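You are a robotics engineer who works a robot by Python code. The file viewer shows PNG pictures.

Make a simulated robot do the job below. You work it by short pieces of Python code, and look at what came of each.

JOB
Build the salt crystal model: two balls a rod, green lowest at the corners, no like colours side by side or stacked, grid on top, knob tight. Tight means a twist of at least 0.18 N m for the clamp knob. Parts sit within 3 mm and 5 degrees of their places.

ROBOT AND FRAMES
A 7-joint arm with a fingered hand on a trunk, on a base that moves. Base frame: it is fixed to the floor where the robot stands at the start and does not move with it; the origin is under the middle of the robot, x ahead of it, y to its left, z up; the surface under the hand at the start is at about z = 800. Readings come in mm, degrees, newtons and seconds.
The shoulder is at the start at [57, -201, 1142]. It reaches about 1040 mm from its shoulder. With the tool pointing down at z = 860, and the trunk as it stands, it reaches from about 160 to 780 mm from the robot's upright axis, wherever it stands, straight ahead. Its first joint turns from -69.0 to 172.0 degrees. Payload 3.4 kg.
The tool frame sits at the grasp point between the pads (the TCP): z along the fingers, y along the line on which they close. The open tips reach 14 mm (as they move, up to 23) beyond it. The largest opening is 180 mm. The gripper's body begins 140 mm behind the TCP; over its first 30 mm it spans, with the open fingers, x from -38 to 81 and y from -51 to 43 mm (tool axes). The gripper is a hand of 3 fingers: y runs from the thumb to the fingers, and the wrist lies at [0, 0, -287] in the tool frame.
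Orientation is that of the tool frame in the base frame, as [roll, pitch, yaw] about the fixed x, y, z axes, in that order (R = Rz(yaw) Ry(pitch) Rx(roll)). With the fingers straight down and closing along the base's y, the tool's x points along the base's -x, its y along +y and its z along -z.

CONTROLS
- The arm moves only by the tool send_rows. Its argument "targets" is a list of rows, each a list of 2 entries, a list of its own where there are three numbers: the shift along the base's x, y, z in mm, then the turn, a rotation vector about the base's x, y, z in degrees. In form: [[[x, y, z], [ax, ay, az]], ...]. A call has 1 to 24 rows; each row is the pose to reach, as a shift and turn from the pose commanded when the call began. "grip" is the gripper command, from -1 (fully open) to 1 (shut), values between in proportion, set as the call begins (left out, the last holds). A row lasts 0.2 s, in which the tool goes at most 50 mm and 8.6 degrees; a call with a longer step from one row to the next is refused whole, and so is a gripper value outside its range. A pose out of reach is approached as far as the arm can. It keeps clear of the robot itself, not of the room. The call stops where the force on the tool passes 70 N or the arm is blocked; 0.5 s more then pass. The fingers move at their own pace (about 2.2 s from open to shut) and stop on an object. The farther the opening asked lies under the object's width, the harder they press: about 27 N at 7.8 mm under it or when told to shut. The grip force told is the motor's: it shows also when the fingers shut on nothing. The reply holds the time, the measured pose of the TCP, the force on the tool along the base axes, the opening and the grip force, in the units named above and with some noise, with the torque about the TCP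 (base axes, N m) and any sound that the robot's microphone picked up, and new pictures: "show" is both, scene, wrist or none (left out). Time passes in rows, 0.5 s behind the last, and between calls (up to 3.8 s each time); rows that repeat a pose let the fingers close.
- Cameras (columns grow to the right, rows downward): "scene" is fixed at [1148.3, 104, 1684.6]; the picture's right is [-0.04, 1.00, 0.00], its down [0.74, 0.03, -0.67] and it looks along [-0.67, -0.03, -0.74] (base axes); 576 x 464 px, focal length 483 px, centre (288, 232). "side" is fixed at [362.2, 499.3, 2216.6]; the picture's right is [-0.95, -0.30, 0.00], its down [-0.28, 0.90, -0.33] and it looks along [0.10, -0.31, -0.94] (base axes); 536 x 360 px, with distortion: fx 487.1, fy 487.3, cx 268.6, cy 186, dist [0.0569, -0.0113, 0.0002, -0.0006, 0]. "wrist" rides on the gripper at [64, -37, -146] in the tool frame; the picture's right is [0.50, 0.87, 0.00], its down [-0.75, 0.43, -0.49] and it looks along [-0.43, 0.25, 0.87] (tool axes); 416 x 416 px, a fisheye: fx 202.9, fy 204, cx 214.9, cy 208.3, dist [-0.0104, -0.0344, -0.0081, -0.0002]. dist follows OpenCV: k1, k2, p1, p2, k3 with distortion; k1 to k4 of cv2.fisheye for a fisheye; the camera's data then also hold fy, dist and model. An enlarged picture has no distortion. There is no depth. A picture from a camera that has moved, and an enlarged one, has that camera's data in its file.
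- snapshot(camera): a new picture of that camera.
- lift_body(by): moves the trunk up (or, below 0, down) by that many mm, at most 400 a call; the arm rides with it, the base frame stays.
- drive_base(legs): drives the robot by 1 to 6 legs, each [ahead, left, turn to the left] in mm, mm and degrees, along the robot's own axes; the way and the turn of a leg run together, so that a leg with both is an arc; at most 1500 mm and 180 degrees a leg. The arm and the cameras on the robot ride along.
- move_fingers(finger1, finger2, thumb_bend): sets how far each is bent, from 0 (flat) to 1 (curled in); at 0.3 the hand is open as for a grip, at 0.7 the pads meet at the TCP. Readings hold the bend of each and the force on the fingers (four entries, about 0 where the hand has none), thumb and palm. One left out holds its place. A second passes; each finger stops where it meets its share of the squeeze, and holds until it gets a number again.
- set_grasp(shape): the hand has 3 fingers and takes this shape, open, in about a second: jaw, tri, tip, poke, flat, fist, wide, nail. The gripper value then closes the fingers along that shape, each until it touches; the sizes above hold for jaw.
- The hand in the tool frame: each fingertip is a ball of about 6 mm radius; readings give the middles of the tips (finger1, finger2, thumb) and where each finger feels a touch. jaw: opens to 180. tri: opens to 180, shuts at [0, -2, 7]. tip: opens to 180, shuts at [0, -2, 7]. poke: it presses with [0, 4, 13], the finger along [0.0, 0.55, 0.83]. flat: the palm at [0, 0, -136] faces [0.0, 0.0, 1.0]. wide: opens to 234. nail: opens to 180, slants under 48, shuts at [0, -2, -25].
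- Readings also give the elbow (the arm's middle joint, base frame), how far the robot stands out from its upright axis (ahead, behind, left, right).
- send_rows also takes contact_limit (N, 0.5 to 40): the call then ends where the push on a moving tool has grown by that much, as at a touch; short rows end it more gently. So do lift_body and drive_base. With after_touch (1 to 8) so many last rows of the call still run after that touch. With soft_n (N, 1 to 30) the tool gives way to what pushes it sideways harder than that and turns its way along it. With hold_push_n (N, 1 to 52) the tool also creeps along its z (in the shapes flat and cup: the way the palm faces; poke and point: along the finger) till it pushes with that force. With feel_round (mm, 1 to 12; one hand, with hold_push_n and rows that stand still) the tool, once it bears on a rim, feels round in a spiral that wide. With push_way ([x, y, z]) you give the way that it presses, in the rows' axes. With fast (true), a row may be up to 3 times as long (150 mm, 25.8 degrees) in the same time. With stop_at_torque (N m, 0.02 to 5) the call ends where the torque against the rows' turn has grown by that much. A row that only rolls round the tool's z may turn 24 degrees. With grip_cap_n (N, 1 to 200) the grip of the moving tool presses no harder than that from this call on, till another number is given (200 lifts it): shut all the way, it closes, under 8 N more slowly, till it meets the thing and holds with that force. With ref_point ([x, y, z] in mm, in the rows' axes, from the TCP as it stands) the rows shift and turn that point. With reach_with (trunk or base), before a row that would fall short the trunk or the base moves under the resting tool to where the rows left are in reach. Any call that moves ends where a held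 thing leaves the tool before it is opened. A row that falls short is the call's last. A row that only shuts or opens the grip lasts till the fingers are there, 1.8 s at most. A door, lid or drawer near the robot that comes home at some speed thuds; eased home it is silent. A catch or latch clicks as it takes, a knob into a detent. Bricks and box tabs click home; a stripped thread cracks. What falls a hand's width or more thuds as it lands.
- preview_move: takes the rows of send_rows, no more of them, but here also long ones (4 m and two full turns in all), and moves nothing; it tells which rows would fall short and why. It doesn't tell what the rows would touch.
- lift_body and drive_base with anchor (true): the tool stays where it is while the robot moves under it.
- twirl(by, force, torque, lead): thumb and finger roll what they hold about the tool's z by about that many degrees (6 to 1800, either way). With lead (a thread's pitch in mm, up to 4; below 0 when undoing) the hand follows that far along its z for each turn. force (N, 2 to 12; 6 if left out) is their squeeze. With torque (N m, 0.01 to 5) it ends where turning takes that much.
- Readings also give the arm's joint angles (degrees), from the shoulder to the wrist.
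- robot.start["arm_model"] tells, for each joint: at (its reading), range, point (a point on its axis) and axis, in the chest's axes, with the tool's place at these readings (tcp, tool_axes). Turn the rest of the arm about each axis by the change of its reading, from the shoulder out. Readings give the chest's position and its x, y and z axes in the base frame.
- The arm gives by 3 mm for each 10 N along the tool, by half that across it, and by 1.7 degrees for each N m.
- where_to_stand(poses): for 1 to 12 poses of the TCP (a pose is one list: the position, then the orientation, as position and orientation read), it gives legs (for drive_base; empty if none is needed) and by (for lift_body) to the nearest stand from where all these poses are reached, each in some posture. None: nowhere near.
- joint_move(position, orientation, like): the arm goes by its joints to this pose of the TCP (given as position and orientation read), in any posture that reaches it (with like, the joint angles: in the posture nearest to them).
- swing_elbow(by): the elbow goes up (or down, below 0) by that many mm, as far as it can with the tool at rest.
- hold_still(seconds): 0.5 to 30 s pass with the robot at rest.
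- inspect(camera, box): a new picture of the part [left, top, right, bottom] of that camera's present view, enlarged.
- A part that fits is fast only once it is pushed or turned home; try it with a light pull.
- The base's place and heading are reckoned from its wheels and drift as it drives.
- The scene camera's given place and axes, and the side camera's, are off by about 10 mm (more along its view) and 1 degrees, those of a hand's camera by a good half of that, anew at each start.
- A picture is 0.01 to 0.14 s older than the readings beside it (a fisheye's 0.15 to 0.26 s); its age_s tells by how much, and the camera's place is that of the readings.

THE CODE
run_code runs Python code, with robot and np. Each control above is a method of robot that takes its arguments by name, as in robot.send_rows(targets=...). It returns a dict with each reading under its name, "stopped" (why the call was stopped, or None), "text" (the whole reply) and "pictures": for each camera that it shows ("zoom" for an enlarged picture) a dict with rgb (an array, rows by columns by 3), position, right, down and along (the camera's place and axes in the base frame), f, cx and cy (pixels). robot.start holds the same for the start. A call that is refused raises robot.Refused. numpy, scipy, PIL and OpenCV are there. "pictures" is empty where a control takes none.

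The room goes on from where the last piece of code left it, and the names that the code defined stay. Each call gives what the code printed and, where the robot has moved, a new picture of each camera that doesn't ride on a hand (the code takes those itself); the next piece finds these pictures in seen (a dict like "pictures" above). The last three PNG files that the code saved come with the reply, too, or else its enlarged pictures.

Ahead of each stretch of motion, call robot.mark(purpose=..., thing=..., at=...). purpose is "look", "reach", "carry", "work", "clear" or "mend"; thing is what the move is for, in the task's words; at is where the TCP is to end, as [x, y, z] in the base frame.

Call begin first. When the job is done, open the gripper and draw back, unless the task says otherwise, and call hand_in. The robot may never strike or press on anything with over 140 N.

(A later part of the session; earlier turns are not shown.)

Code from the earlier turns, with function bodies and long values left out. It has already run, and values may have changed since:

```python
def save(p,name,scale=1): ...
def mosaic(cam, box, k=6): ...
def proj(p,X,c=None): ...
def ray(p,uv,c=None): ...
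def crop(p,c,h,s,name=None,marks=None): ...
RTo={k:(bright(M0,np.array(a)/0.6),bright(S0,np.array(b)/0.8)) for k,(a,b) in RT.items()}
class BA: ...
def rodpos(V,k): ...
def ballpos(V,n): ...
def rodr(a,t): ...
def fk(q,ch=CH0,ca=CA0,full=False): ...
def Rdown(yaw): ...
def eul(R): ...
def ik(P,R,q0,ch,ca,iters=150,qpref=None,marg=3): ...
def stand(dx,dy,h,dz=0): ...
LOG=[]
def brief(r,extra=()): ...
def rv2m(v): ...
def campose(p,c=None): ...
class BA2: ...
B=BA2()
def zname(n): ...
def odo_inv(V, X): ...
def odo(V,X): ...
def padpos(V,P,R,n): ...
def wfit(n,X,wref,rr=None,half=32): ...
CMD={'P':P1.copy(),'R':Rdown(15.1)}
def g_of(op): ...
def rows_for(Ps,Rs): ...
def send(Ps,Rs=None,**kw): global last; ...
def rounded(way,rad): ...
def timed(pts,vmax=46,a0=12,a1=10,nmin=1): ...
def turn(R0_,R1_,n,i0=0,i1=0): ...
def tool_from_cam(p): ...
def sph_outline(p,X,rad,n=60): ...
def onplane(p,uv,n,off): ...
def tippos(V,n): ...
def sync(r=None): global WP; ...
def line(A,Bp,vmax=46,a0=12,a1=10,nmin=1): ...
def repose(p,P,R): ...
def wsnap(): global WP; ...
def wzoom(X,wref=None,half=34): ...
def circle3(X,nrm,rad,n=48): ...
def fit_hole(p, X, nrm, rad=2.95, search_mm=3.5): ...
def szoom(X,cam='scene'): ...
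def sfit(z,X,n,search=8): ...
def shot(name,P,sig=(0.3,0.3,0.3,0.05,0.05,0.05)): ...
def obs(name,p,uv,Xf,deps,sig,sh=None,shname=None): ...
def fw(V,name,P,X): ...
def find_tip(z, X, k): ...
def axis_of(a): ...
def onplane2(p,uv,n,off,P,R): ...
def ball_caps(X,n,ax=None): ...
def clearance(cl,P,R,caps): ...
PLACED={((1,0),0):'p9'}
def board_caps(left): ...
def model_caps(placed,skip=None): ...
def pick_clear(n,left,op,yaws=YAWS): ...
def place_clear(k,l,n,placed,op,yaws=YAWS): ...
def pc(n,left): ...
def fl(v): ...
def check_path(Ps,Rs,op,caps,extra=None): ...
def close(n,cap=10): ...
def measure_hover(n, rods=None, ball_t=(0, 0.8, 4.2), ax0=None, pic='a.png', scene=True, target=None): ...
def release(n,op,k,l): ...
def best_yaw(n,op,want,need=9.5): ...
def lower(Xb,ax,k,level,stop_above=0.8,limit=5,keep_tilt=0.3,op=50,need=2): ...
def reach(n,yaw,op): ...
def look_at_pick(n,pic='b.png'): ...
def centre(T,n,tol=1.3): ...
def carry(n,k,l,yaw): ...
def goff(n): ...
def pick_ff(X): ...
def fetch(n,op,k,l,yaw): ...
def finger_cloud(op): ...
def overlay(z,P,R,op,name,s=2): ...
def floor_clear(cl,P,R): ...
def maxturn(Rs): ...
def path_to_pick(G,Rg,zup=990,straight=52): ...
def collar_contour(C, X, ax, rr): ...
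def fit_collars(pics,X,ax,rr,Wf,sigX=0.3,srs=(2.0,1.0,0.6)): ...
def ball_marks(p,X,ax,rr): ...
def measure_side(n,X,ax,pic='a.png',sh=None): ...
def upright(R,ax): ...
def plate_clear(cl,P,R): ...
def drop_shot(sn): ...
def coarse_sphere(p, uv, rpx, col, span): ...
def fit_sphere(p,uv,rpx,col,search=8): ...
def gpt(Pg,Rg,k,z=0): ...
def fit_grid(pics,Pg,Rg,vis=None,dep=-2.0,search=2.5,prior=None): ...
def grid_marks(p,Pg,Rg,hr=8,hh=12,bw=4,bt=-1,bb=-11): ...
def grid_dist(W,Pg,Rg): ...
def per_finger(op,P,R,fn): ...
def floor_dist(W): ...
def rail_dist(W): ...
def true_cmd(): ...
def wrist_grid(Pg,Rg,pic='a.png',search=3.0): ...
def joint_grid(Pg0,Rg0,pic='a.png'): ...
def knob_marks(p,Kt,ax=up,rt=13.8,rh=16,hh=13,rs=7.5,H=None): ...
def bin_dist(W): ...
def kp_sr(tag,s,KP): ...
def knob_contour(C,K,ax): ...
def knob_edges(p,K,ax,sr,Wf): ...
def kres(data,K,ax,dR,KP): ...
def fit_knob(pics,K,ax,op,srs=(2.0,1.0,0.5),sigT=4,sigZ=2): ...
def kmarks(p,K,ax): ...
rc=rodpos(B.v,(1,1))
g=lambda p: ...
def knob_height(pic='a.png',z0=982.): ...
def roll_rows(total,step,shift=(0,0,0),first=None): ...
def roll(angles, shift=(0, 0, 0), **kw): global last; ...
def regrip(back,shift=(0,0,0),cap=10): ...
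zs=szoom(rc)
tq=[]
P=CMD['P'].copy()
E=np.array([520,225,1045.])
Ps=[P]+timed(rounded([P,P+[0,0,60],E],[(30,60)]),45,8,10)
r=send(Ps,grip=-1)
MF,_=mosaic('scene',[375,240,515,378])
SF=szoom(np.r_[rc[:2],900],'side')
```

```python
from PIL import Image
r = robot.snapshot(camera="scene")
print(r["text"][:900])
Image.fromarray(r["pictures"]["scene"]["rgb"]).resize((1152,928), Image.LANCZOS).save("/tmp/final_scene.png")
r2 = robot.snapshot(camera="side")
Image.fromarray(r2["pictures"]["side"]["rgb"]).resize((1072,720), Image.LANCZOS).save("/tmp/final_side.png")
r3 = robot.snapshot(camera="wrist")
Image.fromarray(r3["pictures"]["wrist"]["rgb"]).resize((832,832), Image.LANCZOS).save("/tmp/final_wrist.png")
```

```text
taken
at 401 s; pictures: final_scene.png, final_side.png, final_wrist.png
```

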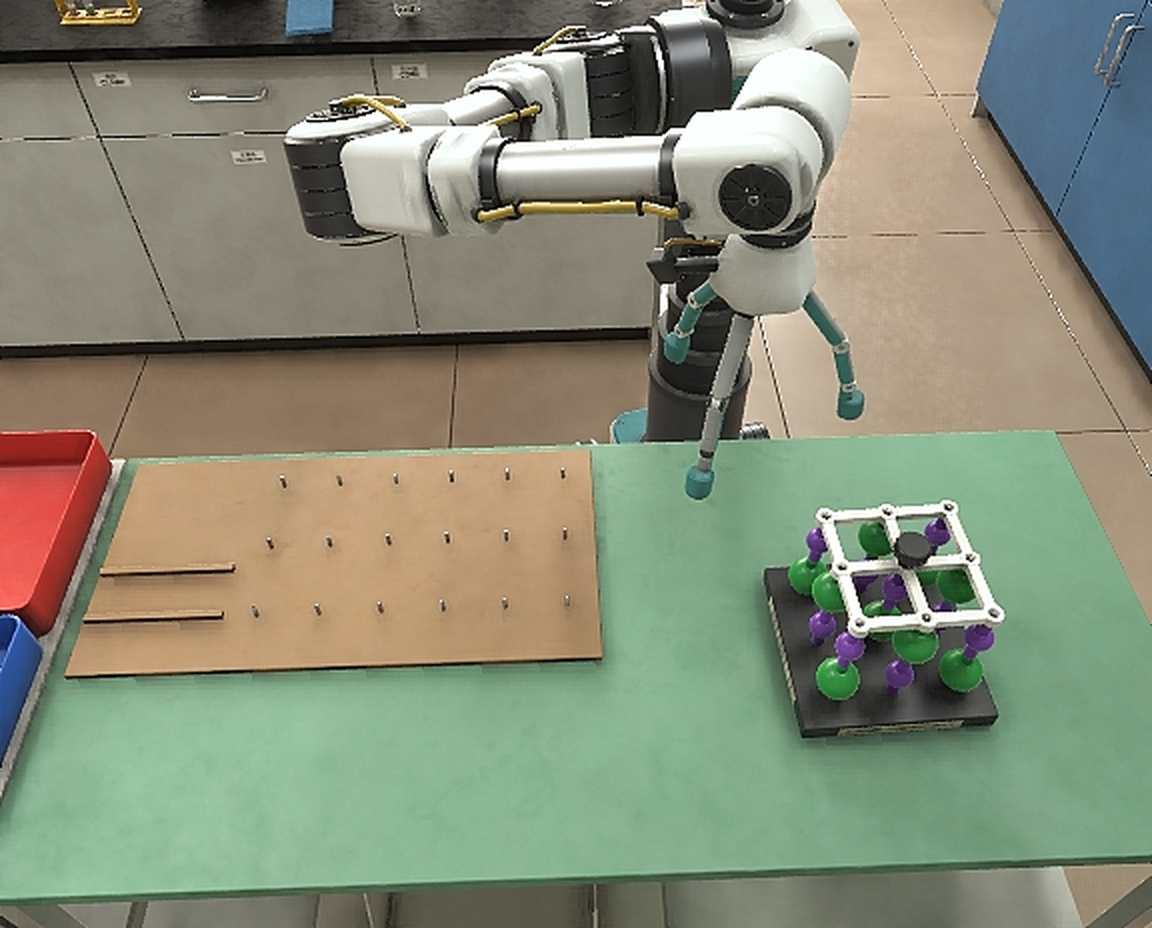

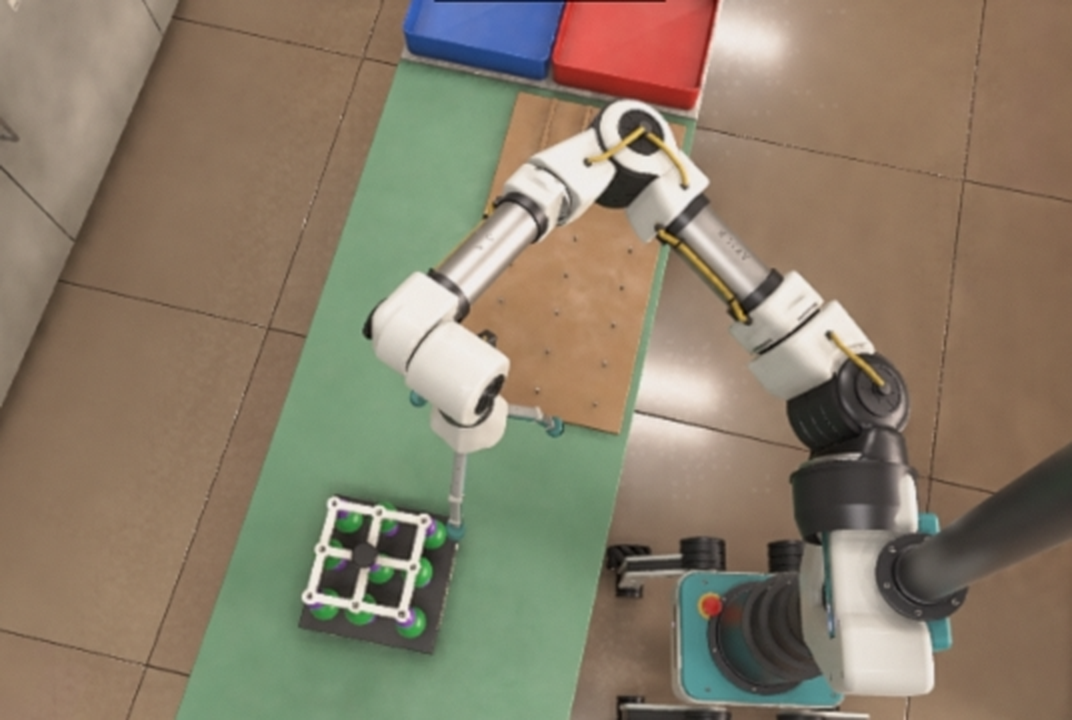

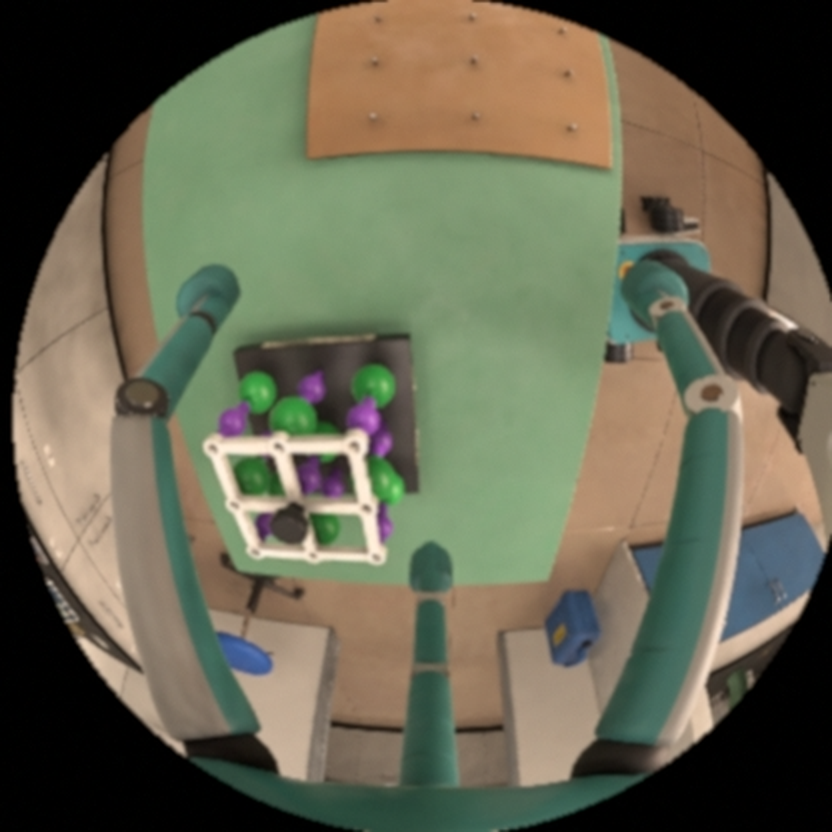

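Request:
hand_in()

```text
Handed in.
```

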